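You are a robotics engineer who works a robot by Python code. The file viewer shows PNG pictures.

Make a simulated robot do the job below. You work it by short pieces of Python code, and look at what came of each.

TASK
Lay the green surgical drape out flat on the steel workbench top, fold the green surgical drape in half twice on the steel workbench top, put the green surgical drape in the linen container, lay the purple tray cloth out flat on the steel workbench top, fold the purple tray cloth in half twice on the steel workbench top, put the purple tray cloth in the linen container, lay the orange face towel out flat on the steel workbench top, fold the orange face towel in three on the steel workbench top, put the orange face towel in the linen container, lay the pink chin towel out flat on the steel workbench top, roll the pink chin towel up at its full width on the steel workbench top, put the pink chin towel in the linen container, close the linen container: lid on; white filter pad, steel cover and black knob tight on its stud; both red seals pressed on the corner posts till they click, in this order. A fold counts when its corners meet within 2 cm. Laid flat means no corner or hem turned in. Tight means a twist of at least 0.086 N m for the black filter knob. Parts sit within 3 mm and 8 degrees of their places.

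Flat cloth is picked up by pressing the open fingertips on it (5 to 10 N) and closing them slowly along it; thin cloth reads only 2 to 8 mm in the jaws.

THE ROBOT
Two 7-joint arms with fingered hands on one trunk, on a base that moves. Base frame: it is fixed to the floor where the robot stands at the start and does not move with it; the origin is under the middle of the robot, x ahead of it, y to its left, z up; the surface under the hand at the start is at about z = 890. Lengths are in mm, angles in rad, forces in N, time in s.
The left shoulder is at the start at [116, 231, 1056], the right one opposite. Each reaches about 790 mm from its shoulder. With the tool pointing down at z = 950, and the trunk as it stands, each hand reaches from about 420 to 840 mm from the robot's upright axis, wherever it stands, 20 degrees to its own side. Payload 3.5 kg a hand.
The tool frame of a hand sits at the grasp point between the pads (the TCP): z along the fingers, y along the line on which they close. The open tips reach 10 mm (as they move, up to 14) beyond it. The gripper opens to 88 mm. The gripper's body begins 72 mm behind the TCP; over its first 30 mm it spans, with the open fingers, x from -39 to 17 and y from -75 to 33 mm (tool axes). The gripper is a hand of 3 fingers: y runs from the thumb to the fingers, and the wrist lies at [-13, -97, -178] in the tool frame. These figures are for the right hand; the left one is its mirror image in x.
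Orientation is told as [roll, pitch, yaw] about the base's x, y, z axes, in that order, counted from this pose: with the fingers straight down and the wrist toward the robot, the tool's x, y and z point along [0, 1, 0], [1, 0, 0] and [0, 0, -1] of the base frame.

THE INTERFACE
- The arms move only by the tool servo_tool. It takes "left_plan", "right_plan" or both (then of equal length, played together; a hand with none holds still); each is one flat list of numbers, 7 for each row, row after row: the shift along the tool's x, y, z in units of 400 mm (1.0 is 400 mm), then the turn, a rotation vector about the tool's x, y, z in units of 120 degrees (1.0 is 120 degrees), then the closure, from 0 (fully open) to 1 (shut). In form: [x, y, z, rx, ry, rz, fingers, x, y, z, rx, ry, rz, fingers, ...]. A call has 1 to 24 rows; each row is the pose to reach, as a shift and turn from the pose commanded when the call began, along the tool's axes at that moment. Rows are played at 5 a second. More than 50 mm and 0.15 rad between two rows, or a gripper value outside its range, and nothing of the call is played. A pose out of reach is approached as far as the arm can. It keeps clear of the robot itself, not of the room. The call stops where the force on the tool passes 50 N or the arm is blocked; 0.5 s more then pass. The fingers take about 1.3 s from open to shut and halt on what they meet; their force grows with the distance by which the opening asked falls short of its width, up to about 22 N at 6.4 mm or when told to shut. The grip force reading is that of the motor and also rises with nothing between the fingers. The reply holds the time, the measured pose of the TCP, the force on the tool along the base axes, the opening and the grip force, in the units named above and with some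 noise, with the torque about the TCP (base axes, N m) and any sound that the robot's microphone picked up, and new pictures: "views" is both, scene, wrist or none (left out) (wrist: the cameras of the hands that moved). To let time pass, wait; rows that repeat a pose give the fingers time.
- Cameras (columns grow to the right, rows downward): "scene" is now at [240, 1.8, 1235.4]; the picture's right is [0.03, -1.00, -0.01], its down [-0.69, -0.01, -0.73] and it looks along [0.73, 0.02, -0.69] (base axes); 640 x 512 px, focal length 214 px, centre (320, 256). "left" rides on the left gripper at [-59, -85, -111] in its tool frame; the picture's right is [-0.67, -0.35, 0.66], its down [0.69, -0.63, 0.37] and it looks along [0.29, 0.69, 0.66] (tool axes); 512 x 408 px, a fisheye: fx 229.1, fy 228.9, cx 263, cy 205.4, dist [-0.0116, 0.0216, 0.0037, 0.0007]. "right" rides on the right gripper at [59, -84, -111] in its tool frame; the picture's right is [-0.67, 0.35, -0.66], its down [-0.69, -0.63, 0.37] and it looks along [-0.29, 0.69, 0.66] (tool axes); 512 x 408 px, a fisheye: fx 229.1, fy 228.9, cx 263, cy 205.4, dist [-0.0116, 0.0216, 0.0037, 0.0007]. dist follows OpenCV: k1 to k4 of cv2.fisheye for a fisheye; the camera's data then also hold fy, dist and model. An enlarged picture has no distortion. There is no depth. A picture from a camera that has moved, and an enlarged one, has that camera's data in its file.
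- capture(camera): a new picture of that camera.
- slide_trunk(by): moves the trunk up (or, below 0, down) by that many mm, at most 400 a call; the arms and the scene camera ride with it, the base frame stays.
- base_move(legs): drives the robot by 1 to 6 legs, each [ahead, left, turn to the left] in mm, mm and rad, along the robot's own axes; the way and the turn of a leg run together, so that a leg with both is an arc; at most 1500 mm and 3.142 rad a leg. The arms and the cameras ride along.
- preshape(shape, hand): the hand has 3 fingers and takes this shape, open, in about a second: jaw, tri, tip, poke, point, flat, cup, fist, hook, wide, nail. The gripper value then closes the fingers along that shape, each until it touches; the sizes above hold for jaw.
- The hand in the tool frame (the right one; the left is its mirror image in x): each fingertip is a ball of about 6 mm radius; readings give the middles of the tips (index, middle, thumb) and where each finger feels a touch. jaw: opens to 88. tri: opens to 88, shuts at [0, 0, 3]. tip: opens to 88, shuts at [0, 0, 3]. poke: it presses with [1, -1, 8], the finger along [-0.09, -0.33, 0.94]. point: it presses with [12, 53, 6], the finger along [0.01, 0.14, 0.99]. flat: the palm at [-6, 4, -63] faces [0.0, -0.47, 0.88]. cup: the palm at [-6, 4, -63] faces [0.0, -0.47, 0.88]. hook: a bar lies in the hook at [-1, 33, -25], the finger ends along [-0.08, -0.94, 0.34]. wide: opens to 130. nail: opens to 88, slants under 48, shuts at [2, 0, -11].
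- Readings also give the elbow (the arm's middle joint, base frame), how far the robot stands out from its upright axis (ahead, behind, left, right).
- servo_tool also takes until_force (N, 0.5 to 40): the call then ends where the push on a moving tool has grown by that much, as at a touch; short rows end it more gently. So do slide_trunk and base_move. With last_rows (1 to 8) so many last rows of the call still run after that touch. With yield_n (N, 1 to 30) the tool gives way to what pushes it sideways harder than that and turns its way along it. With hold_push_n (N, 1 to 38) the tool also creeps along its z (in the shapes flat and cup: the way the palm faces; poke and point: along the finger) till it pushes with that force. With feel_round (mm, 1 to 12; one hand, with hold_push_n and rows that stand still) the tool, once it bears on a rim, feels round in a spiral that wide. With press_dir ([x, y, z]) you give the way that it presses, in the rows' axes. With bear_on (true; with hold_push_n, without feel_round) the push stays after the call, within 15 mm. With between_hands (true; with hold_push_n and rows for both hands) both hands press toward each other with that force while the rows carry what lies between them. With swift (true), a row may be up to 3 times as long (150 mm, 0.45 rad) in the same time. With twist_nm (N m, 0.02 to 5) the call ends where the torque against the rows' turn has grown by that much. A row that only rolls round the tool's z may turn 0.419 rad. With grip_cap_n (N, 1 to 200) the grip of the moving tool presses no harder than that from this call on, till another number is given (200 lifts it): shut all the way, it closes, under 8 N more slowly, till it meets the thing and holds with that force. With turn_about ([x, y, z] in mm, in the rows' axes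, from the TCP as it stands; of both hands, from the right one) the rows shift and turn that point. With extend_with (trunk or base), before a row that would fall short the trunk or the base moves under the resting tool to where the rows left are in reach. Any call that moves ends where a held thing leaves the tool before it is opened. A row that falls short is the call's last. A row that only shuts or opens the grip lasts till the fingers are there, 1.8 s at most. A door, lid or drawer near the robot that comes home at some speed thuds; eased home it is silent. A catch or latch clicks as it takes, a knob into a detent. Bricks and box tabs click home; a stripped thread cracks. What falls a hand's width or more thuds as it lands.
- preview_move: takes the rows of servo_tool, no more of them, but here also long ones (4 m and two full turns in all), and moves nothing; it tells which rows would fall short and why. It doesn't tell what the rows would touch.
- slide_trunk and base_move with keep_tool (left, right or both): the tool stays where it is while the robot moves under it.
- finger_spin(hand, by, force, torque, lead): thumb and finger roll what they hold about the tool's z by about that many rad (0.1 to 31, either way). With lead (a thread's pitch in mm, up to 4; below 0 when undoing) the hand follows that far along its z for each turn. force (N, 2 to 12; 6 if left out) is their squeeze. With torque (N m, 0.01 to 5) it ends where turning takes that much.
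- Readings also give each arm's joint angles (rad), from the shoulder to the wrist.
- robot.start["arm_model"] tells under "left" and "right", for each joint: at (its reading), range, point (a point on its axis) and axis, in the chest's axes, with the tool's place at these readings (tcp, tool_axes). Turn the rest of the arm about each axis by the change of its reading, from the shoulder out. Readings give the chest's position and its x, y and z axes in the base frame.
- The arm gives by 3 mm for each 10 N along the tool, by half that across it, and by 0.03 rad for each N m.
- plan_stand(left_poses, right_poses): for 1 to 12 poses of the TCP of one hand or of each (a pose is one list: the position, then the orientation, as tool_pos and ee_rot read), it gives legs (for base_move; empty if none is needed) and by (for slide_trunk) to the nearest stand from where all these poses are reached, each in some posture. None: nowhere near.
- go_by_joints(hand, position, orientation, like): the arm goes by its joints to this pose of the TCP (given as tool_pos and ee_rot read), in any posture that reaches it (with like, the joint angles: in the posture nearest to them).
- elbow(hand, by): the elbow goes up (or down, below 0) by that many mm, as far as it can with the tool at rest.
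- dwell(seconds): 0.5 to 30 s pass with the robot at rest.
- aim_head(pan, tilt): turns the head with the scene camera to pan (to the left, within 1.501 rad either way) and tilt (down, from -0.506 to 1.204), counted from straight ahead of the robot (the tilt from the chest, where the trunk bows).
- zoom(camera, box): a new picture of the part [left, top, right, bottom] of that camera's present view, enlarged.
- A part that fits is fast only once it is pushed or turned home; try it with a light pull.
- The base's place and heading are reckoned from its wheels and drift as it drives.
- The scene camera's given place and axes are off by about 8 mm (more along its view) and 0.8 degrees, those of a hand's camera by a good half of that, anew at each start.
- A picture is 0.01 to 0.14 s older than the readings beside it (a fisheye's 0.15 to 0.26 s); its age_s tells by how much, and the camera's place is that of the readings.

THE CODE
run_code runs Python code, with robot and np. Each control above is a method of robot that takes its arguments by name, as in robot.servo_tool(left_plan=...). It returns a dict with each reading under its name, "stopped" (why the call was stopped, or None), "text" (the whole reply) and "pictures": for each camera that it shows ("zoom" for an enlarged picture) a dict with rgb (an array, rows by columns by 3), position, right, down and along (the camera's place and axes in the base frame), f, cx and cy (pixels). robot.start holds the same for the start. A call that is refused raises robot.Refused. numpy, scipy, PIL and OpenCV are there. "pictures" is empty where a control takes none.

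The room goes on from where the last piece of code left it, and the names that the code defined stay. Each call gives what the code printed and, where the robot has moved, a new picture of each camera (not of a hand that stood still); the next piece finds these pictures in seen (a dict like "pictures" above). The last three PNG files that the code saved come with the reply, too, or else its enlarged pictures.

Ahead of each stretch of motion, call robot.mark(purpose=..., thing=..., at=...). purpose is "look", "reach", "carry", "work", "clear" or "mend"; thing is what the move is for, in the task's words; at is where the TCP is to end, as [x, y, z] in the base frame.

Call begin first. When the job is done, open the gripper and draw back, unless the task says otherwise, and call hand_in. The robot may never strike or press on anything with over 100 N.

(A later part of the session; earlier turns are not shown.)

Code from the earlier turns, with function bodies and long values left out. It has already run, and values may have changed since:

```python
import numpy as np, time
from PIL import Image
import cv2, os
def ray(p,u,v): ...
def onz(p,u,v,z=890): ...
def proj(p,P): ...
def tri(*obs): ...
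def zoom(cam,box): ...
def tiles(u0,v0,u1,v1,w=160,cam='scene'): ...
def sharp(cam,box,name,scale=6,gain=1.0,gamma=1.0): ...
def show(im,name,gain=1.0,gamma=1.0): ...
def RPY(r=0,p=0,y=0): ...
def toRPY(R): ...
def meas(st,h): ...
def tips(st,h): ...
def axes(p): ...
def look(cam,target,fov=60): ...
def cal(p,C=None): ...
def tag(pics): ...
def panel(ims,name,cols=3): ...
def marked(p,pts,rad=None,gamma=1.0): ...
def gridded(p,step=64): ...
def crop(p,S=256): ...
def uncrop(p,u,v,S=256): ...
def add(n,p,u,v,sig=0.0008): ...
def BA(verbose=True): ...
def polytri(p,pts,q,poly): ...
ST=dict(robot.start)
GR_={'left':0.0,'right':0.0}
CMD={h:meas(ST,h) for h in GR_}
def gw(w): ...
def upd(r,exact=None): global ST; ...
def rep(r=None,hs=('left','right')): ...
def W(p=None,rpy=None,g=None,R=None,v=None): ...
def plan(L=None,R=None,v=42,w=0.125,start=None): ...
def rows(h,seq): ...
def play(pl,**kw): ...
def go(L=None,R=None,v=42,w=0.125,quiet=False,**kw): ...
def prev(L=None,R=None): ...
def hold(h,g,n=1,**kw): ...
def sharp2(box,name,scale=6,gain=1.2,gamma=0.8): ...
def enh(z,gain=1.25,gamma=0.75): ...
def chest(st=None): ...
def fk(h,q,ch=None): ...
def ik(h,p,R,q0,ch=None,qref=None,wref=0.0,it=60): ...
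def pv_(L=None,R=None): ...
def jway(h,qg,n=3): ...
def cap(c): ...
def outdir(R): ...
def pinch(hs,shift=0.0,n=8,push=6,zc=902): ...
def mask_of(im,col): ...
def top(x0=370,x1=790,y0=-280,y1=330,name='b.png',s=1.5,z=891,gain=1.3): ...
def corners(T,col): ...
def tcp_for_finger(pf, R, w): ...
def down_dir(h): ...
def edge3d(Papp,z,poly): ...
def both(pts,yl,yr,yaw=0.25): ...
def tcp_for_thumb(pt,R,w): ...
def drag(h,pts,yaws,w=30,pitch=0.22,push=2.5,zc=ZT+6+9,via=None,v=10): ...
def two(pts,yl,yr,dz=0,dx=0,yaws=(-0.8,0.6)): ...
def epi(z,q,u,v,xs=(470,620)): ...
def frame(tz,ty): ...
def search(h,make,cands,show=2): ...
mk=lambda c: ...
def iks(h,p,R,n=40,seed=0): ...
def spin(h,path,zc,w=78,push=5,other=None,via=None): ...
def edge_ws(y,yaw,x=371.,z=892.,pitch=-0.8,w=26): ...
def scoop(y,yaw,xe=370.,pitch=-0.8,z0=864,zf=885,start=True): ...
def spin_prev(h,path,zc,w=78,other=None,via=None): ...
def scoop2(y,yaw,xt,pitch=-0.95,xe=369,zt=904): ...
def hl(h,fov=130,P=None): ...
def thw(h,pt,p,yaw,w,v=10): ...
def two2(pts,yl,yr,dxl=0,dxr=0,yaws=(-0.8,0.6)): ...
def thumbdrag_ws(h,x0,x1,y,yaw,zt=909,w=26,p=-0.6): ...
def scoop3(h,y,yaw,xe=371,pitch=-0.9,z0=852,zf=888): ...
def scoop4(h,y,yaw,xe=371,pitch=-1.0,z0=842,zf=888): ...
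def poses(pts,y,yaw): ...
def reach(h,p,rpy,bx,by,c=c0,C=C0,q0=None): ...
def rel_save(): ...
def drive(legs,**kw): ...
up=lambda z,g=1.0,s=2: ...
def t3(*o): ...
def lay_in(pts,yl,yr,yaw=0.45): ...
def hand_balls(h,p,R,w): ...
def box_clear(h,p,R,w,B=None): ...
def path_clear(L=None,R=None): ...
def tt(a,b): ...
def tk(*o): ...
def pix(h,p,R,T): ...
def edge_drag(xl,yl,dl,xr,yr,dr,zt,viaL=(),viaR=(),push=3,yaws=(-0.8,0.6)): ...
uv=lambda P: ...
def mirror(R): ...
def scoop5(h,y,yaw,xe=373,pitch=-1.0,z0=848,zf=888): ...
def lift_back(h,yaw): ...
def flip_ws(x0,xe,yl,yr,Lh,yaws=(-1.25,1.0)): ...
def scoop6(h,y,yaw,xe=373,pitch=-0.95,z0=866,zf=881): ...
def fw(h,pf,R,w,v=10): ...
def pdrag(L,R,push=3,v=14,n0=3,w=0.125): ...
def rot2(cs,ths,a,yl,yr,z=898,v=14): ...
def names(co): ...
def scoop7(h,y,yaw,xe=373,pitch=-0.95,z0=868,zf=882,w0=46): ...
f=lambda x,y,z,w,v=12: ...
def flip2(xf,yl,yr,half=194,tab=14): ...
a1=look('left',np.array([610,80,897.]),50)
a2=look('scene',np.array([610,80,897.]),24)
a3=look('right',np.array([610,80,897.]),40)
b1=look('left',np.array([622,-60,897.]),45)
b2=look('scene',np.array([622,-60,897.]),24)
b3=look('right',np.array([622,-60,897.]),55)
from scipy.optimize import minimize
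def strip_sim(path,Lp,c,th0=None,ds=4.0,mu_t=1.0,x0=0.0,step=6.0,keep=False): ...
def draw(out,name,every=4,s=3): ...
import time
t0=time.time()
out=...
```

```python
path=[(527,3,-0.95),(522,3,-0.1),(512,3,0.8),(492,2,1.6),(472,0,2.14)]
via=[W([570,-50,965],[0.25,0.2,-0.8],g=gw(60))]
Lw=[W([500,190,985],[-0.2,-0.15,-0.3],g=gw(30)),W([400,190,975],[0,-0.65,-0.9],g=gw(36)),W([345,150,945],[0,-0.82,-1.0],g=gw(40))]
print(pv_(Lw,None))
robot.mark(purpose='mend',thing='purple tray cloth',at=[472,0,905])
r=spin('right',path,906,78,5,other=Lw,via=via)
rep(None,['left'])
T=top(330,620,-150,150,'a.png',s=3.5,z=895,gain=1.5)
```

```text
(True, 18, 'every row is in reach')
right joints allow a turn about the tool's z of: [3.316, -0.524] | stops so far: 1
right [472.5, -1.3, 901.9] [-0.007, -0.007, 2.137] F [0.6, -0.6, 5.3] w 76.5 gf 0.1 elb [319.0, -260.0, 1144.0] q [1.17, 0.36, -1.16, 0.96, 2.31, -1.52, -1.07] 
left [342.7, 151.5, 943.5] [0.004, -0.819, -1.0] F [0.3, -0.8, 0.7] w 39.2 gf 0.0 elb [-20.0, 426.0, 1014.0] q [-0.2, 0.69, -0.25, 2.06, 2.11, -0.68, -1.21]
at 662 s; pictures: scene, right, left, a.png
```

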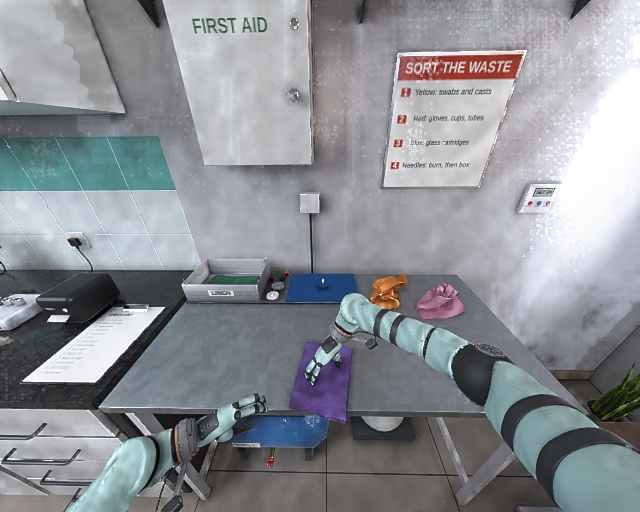

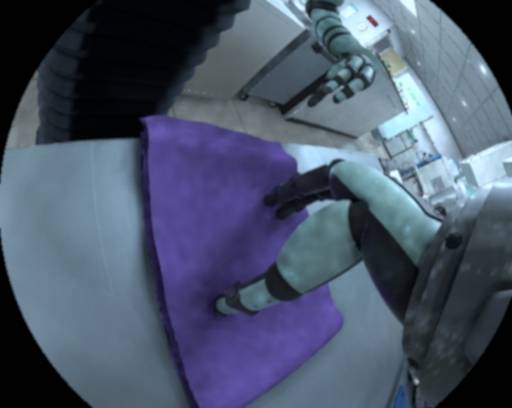

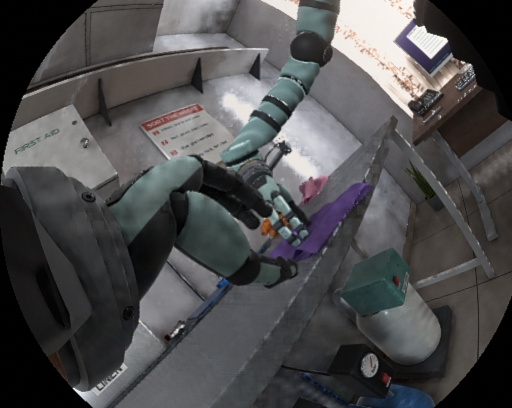

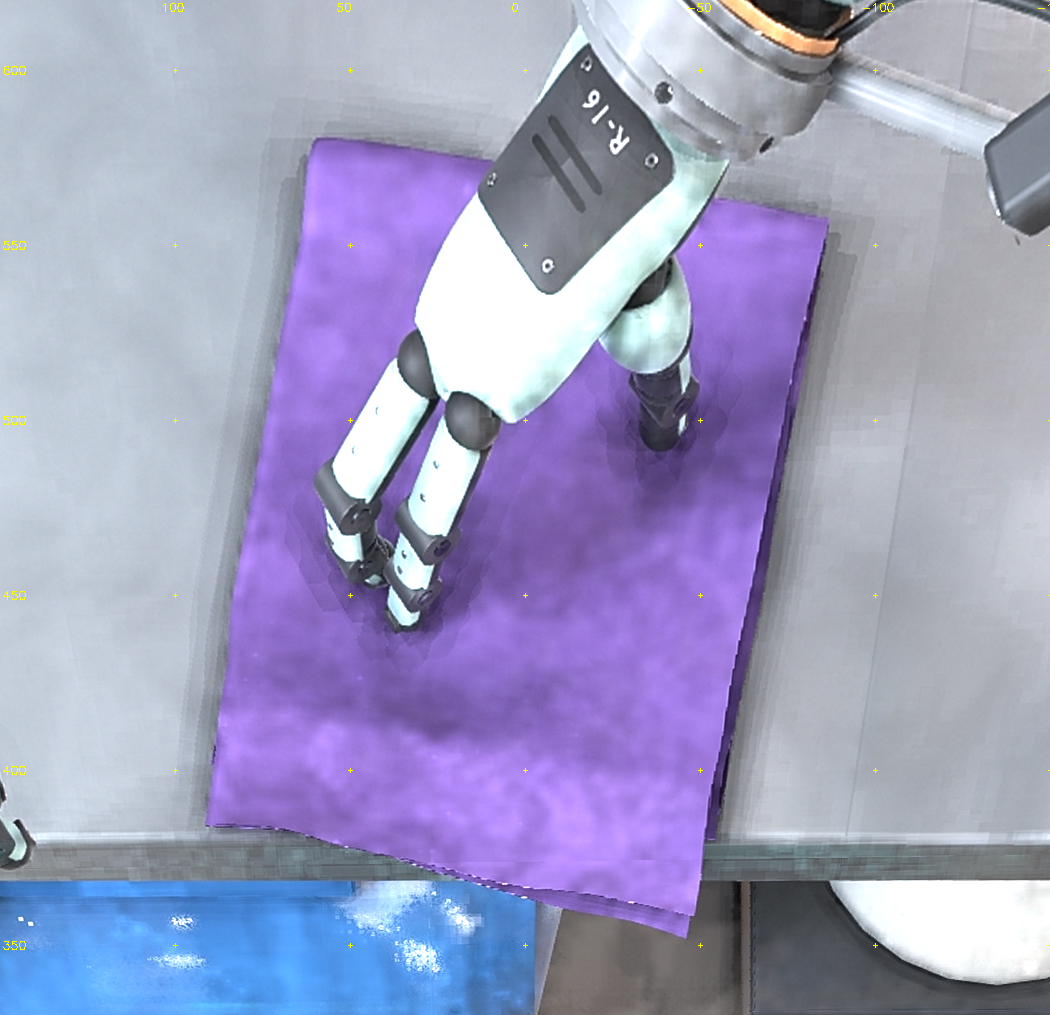

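```python
def spin_on(h,path,zc=None,push=5,v=12):
    z=CMD[h][0][2] if zc is None else zc
    ws=[W([x,y,z],[0,-0.012,a]) for x,y,a in path];key='L' if h=='left' else 'R'
    pl=plan(**{key:ws},v=v,w=0.07);pl[h]=[(CMD[h][0],CMD[h][1],GR_[h])]+pl[h]
    r=play(pl,hold_push_n=push);rep(r,[h]);return r
r=spin_on('right',[(466,0,2.33)])
T=top(330,620,-150,150,'a.png',s=3.5,z=895,gain=1.5)
zl=look('left',np.array([370,0,890.]),160)
Image.fromarray(up(zl,0.7,2)).save('b.png')
```

```text
right joints allow a turn about the tool's z of: [3.491, -0.349] | stops so far: 1
right [467.3, -0.7, 901.5] [0.0, -0.011, 2.33] F [-0.1, -1.6, 4.1] w 75.5 gf 0.1 elb [324.0, -235.0, 1148.0] q [1.2, 0.28, -1.16, 0.84, 2.39, -1.7, -1.18]
at 664 s; pictures: scene, right, a.png, b.png
```

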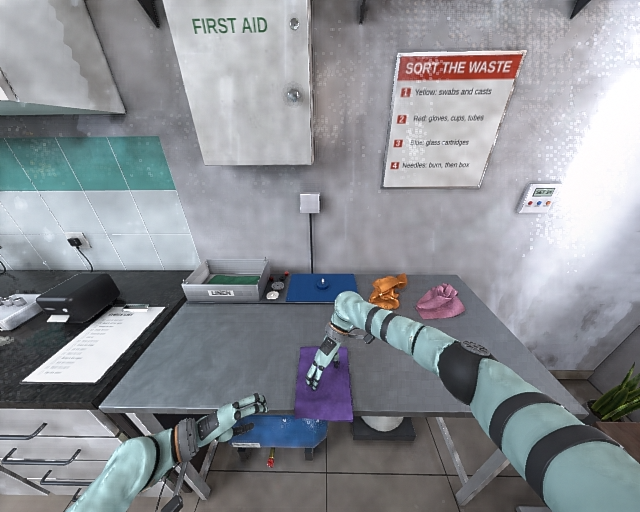

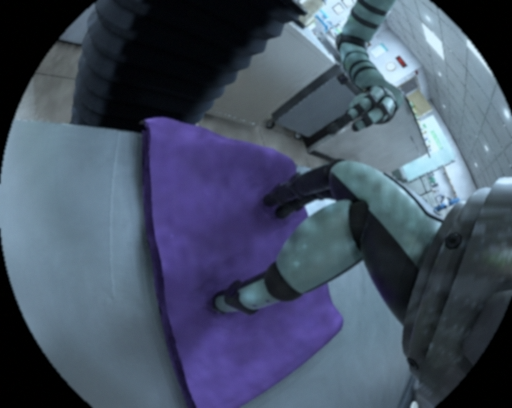

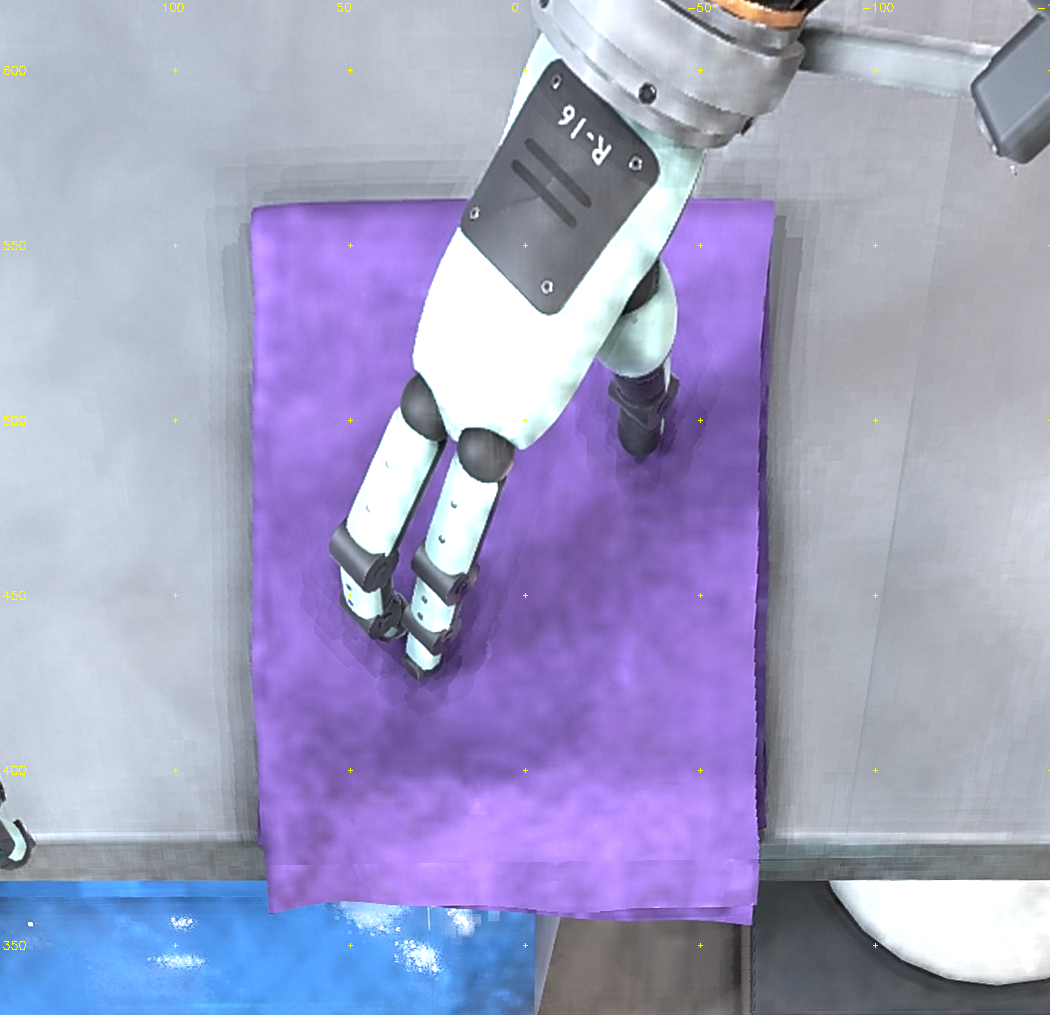

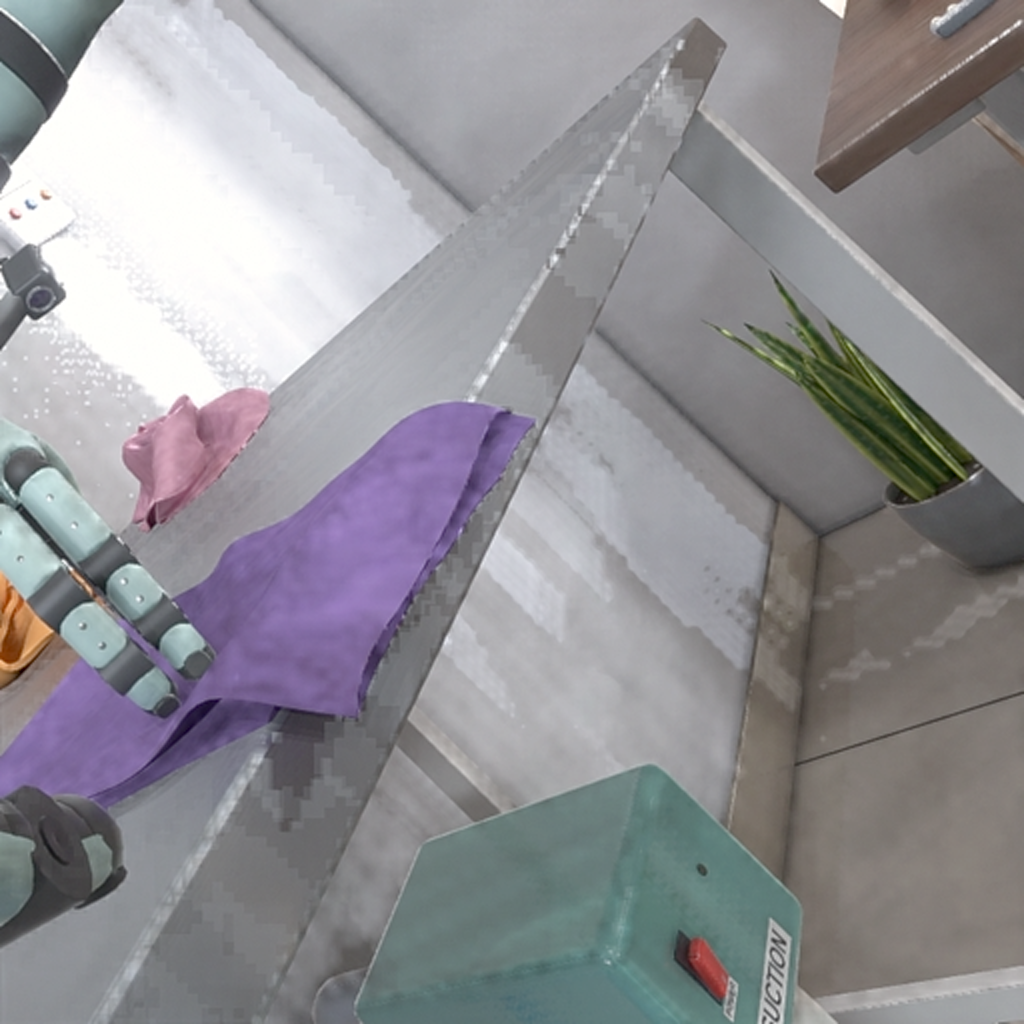

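```python
def scoop8(h,y,yaw,xe=371,pitch=-0.95,z0=852,zf=899):
    t=np.tan(yaw)*0.3
    f=lambda x,z,w,p=pitch,v=12:thw(h,[x,y+(x-xe)*t,z],p,yaw,w,v)
    w0=(912-z0)/np.sin(-pitch)-12
    return [f(xe-38,z0+42,w0-14,pitch+0.1,30),f(xe-32,z0+2,w0-2,v=20),f(xe,z0,w0),f(xe,880,32),f(xe+1,zf,24)]
Rw=[W(CMD['right'][0]+[0,0,26],v=16),W([420,-60,965],[0,-0.35,1.55],g=gw(50)),W([360,-75,935],[0,-0.75,1.1],g=gw(46))]+scoop8('right',-49,1.0)
Lw=[W(),W([340,120,935]),W([336,95,922])]+scoop8('left',56,-1.0)
ok=pv_(Lw,Rw);print(ok)
robot.mark(purpose='mend',thing='purple tray cloth',at=Lw[-1]['p'].round().tolist())
if ok[0]:
    r=go(Lw,Rw)
    print(tips(ST,'left'),tips(ST,'right'))
    zl=hl('left',150);zr=hl('right',150);zs=look('scene',np.array([380,0,890.]),80)
    panel([up(zl,0.7,1.25),up(zs,0.8,1),up(zr,0.7,1.25)],'a.png',3)
```

```text
(True, 24, 'every row is in reach')
left joints allow a turn about the tool's z of: [6.283, -0.349] | right joints allow a turn about the tool's z of: [4.014, -6.283] | stops so far: 1
left [377.5, 47.0, 915.7] [-0.003, -0.954, -0.999] F [0.6, -0.2, -0.6] w 24.8 gf 0.0 elb [15.0, 340.0, 967.0] q [-0.06, 0.36, -0.4, 1.83, 2.07, -0.65, -1.44] 
right [376.1, -41.4, 913.8] [0.007, -0.944, 1.001] F [0.3, -0.1, 0.4] w 25.1 gf 0.1 elb [32.0, -357.0, 973.0] q [-0.02, 0.45, -0.5, 1.83, 2.15, -0.53, -1.52] 
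[[380.   33.1 928.8]
 [392.   41.  928.3]
 [373.1  54.2 899.4]] [[378.4 -28.1 926.5]
 [391.  -34.6 926.7]
 [371.2 -49.9 897.9]]
at 670 s; pictures: scene, right, left, a.png
```

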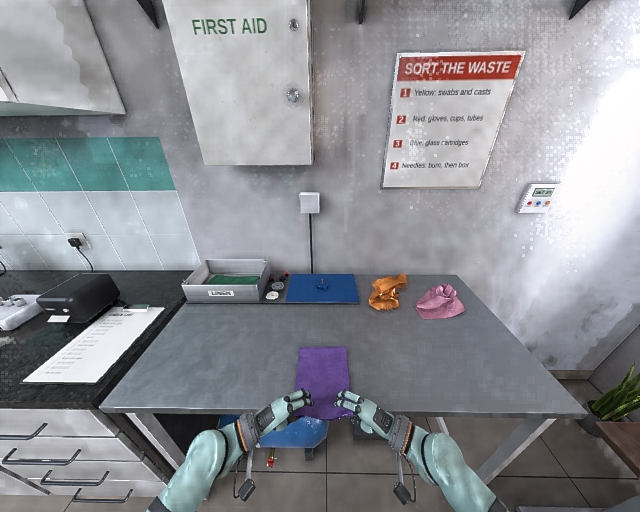

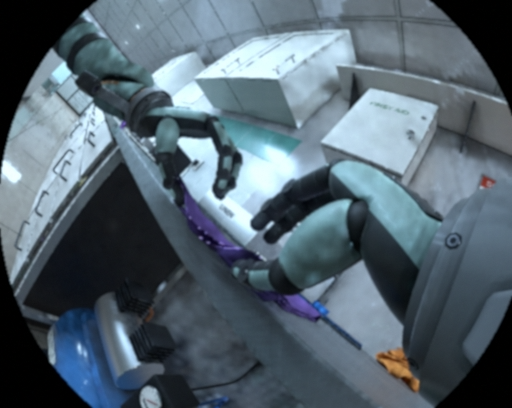

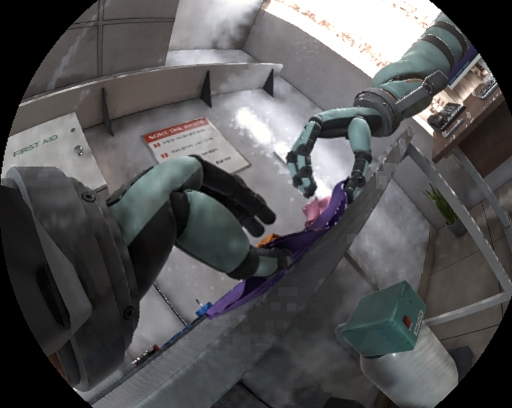

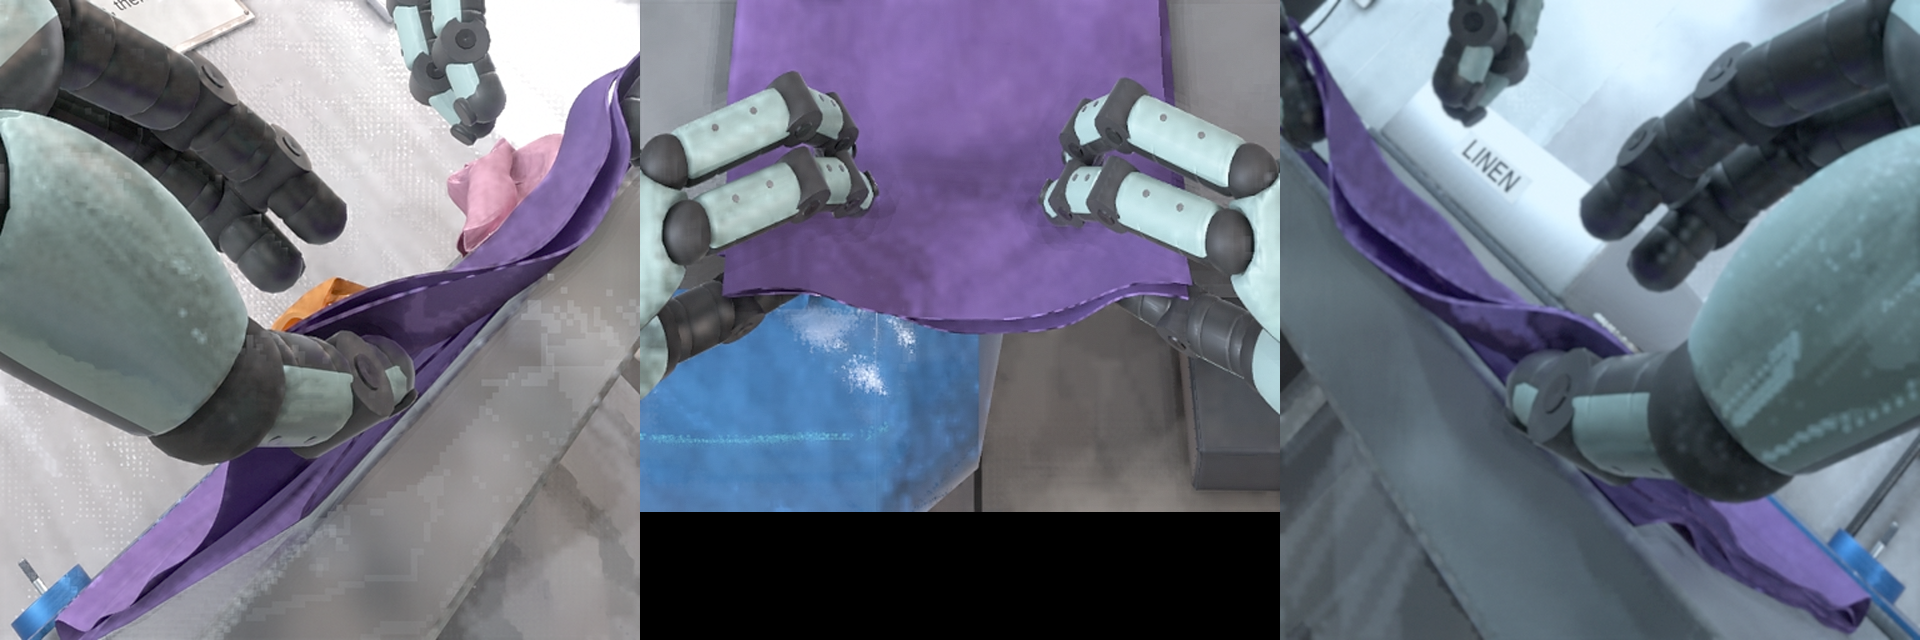

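```python
def close_on_thumb(d,n=3):
    """d: {hand:(thumb point,pitch,yaw)}"""
    ws={}
    for h,(pt,p,yaw) in d.items():
        ws[h]=[thw(h,np.array(pt)-[0.5,0,0],p,yaw,16,6),W(tcp_for_thumb(pt,RPY(0,p,yaw),2),R=RPY(0,p,yaw),g=1.0,v=6)]
    pl=plan(ws.get('left'),ws.get('right'))
    for h in pl: pl[h]+=[pl[h][-1]]*n
    r=play(pl);rep(r,list(d));return r
r=close_on_thumb({'left':([378,56,903],-0.95,-1.0),'right':([378,-50,903],-0.95,1.0)},4)
zl=hl('left',130);zr=hl('right',130);zs=look('scene',np.array([380,0,890.]),80)
panel([up(zl,0.7,1.25),up(zs,0.8,1),up(zr,0.7,1.25)],'a.png',3)
```

```text
left joints allow a turn about the tool's z of: [6.283, -0.524] | right joints allow a turn about the tool's z of: [4.189, -6.283] | stops so far: 1
left [377.9, 53.9, 910.4] [-0.003, -0.956, -0.999] F [0.9, -0.1, 0.9] w 0.1 gf 12.9 elb [16.0, 338.0, 962.0] q [-0.06, 0.36, -0.38, 1.8, 2.1, -0.69, -1.45] 
right [378.0, -48.3, 909.0] [0.007, -0.944, 1.001] F [0.0, 0.9, -0.9] w 0.1 gf 13.0 elb [31.0, -358.0, 974.0] q [-0.03, 0.44, -0.47, 1.81, 2.18, -0.56, -1.53]
at 673 s; pictures: scene, right, left, a.png
```

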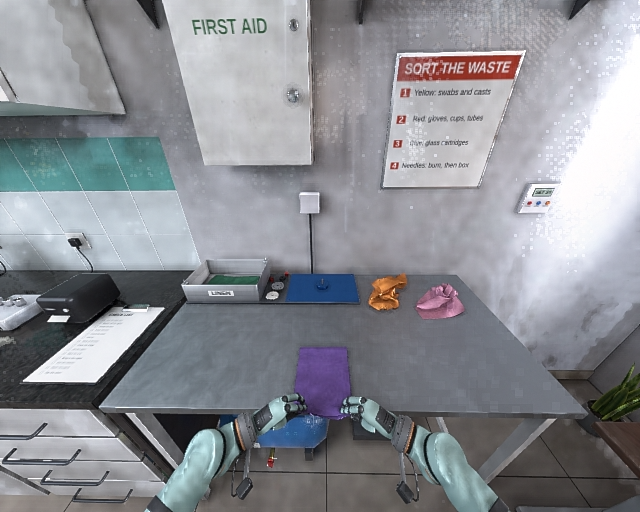

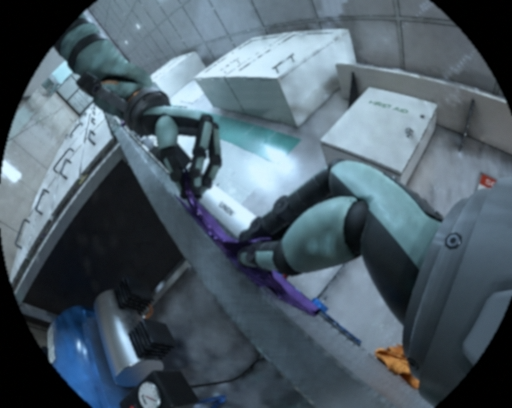

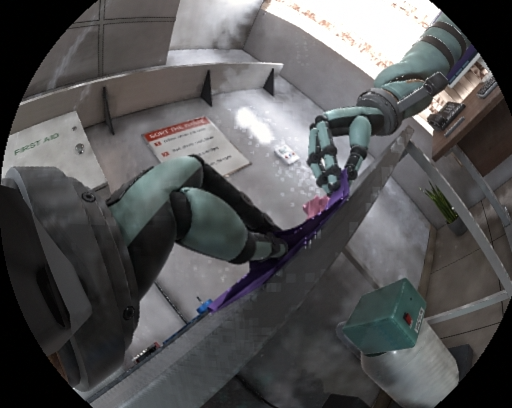

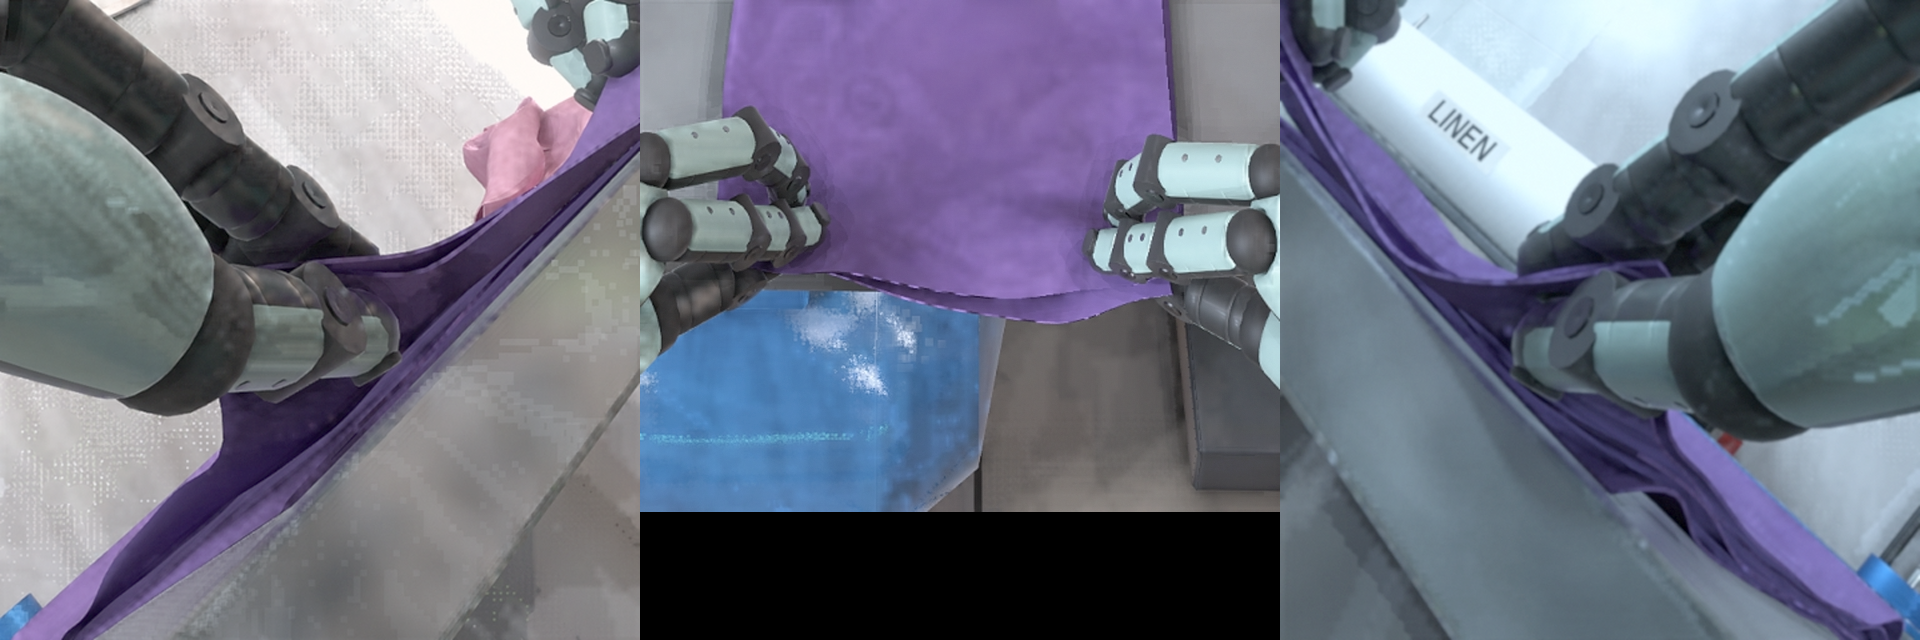

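```python
def over(out,tab):
    X,Z=out[-1];i=np.argmax(X);j=i+8+np.argmax(Z[i+8:]<0.3);ds=np.hypot(np.diff(X),np.diff(Z))[0]
    return round(X[0],1),round(X.max(),1),round(X[0]-(X[j]-(len(X)-1-j)*ds-tab),1)
for c in(12,18):
    p=[(384,0,0),(300,95,1.2),(205,190,1.9),(190,190,2),(130,146,2.1),(60,76,2.2),(-4,18,2.4)]
    th,out=strip_sim(p,384,c,step=8);print(c,'now',over(out,9))
    for ap in([(190,203),(212,190)],[(185,200),(205,186)]):
        p2=[(-4,18,2.4),(40,56,2.2),(120,136,2.0)]+[(a,b,1.9) for a,b in ap]+[(160,154,2.0),(100,94,2.1),(45,42,2.3),(14,20,2.4)]
        th2,out2=strip_sim(p2,384,c,th0=th,x0=out[-1][0][0],step=8);print('  after',over(out2,9))
draw(out2,'a.png',3)
```

```text
12 now (np.float64(-0.1), np.float64(185.1), np.float64(14.9))
  after (np.float64(-0.2), np.float64(193.7), np.float64(-2.5))
  after (np.float64(-0.2), np.float64(193.7), np.float64(-2.5))
18 now (np.float64(-0.4), np.float64(182.6), np.float64(14.9))
  after (np.float64(-0.6), np.float64(191.1), np.float64(-2.3))
  after (np.float64(-0.6), np.float64(191.1), np.float64(-2.3))
at 673 s; pictures: a.png
```

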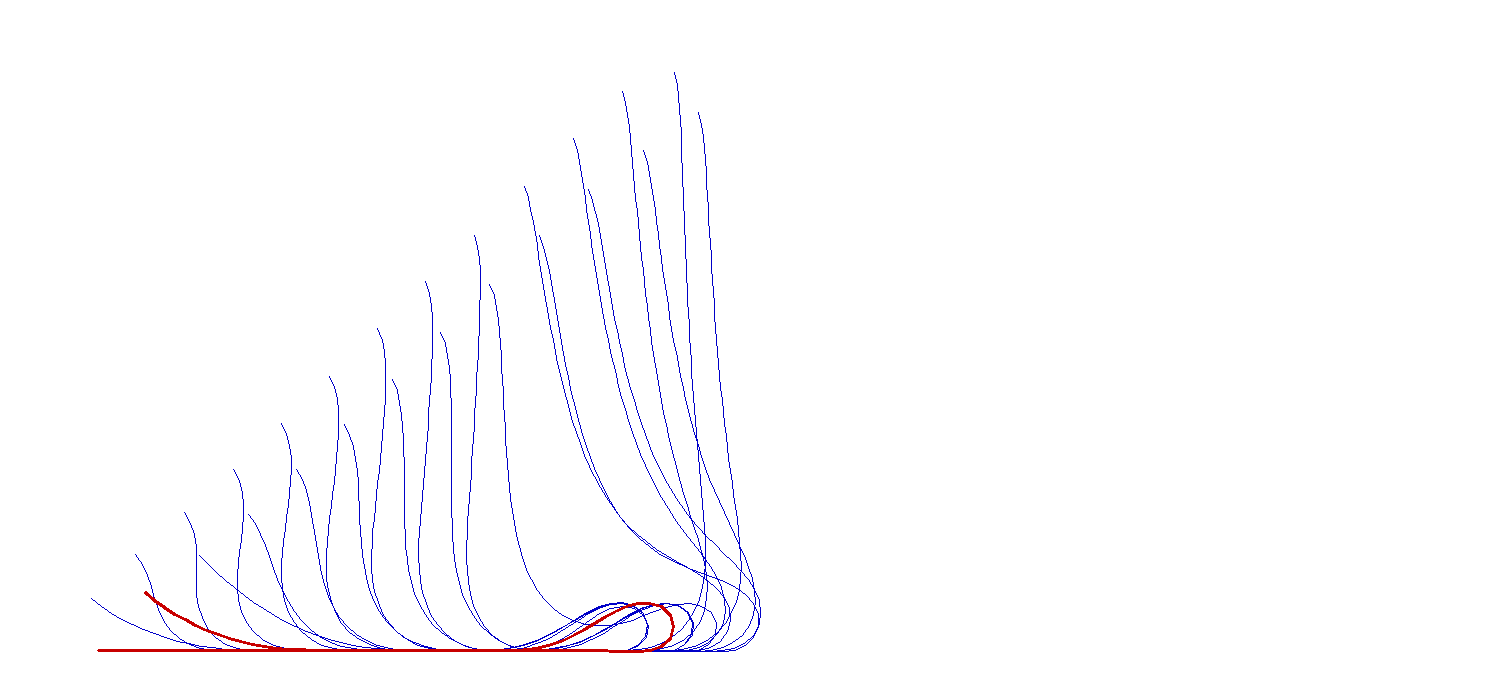

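```python
yl,yr=54.5,-48
def pp(pts,xb=382): return [W([xb+x,yl,892+h],[0,p,-a]) for x,h,p,a in pts],[W([xb+x,yr,892+h],[0,p,a]) for x,h,p,a in pts]
Lw,Rw=pp([(40,56,-0.7,0.85),(120,136,-0.4,0.6),(186,200,-0.2,0.5),(204,188,-0.2,0.5)])
Lb,Rb=pp([(160,154,-0.3,0.52),(100,94,-0.45,0.6),(45,42,-0.6,0.7),(14,20,-0.75,0.8)])
ok=pv_(Lw+Lb,Rw+Rb);print(ok)
robot.mark(purpose='mend',thing='purple tray cloth',at=[396,55,912])
if ok[0]:
    r=go(Lw,Rw,v=32)
    T=top(350,620,-150,150,'a.png',s=3,z=892,gain=1.5)
    zl=hl('left',260);zr=hl('right',260)
    panel([up(zl,0.7,1.5),up(zr,0.7,1.5)],'b.png',2)
```

```text
(True, 16, 'every row is in reach')
left joints allow a turn about the tool's z of: [1.745, -1.396] | right joints allow a turn about the tool's z of: [0.0, -1.745] | stops so far: 1
left [586.9, 53.3, 1082.6] [-0.004, -0.203, -0.5] F [-0.8, -4.9, -0.6] w 0.1 gf 13.0 elb [281.0, 263.0, 1078.0] q [0.88, 0.24, -0.29, 1.6, 0.98, -1.69, 0.66] 
right [587.8, -46.5, 1080.6] [0.007, -0.194, 0.51] F [0.1, 4.8, -1.1] w 0.1 gf 12.5 elb [296.0, -219.0, 1442.0] q [2.23, 0.49, -2.56, 1.58, 2.88, 0.17, -0.22]
at 680 s; pictures: scene, right, left, a.png, b.png
```

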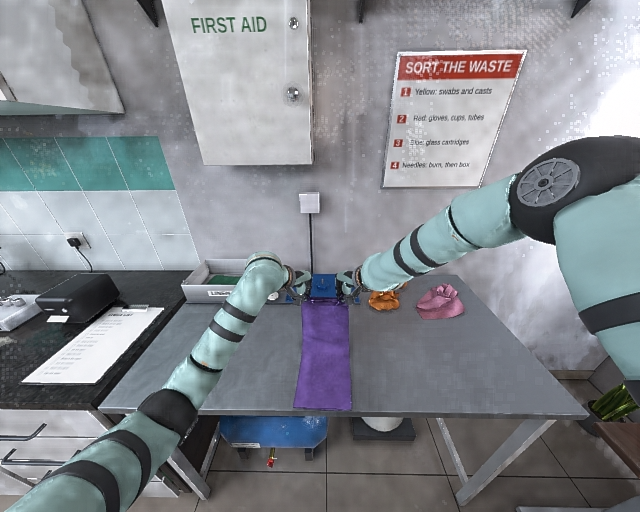

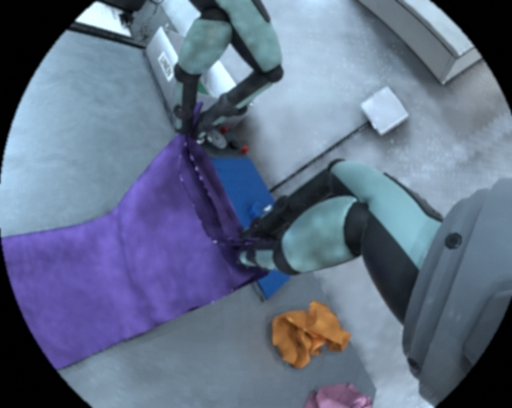

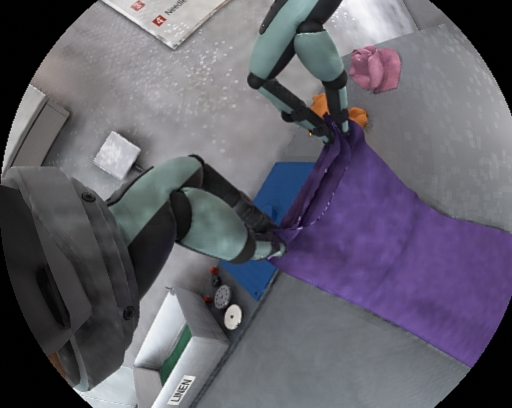

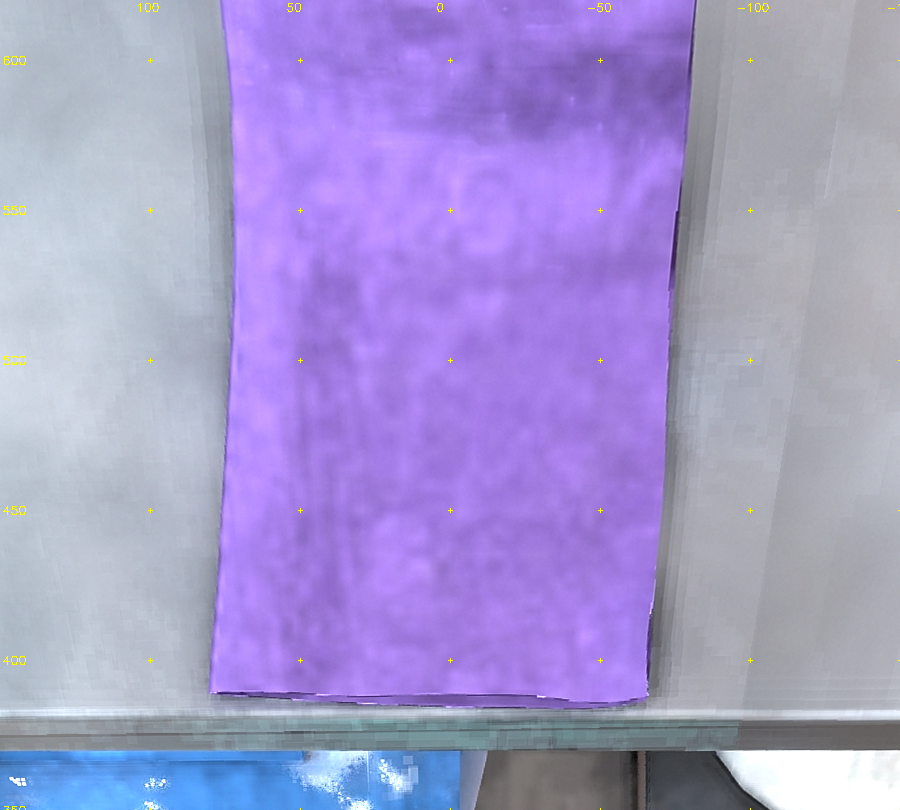

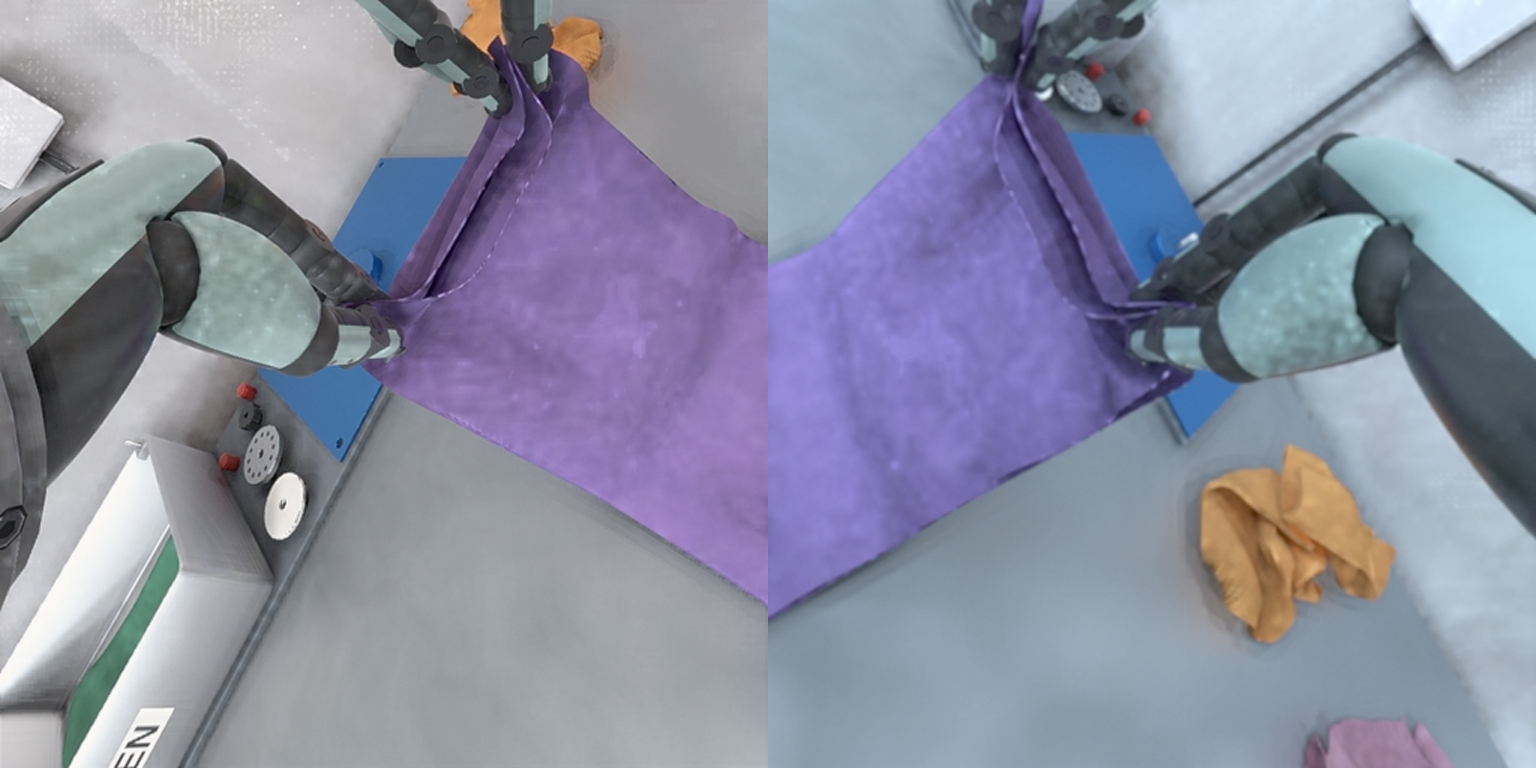

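```python
def ony(p,u,v,y):
    o,d=ray(cal(p),u,v);return o+d*(y-o[1])/d[1]
for u,v in[(988,75),(940,122),(900,162),(860,205),(835,232),(800,245),(770,258)]: print(ony(zr,(u-768)/1.5,v/1.5,72).round())
print()
for u,v in[(495,38),(550,52),(580,62),(588,85),(592,108),(640,150),(700,205),(735,228),(765,243)]: print(ony(zl,u/1.5,v/1.5,-69).round())
yl,yr=56,-44
Lb,Rb=pp([(162,152,-0.2,0.5),(104,94,-0.3,0.55),(50,43,-0.55,0.68),(16,20,-0.75,0.8)],387)
print(pv_(Lb,Rb))
```

```text
[ 599.   72. 1051.]
[ 593.   72. 1019.]
[588.  72. 989.]
[584.  72. 952.]
[581.  72. 926.]
[568.  72. 917.]
[558.  72. 907.]

[ 603.  -69. 1083.]
[ 585.  -69. 1070.]
[ 577.  -69. 1062.]
[ 579.  -69. 1050.]
[ 584.  -69. 1037.]
[ 577.  -69. 1007.]
[567. -69. 964.]
[558. -69. 945.]
[549. -69. 934.]
(True, 9, 'every row is in reach')
at 683 s; pictures: scene
```

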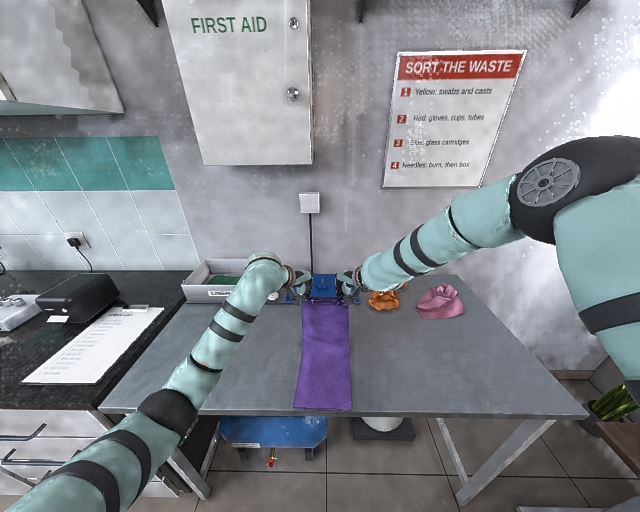

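```python
r=go(Lb,Rb,v=26)
T=top(350,620,-150,150,'a.png',s=3,z=895,gain=1.5)
zl=hl('left',180);zr=hl('right',180)
panel([up(zl,0.7,1.5),up(zr,0.7,1.5)],'b.png',2)
```

```text
left joints allow a turn about the tool's z of: [2.967, -0.698] | right joints allow a turn about the tool's z of: [4.363, -2.793] | stops so far: 1
left [404.7, 55.1, 912.2] [0.001, -0.748, -0.801] F [-0.7, 0.2, -0.8] w 0.1 gf 13.3 elb [65.0, 390.0, 995.0] q [0.1, 0.59, -0.66, 1.96, 0.67, -0.24, -0.06] 
right [403.0, -44.5, 910.7] [0.004, -0.742, 0.798] F [0.5, -0.2, -0.5] w 0.1 gf 12.5 elb [315.0, -353.0, 1212.0] q [1.37, 0.71, -2.28, 1.96, 1.78, 1.37, -1.06]
at 687 s; pictures: scene, right, left, a.png, b.png
```

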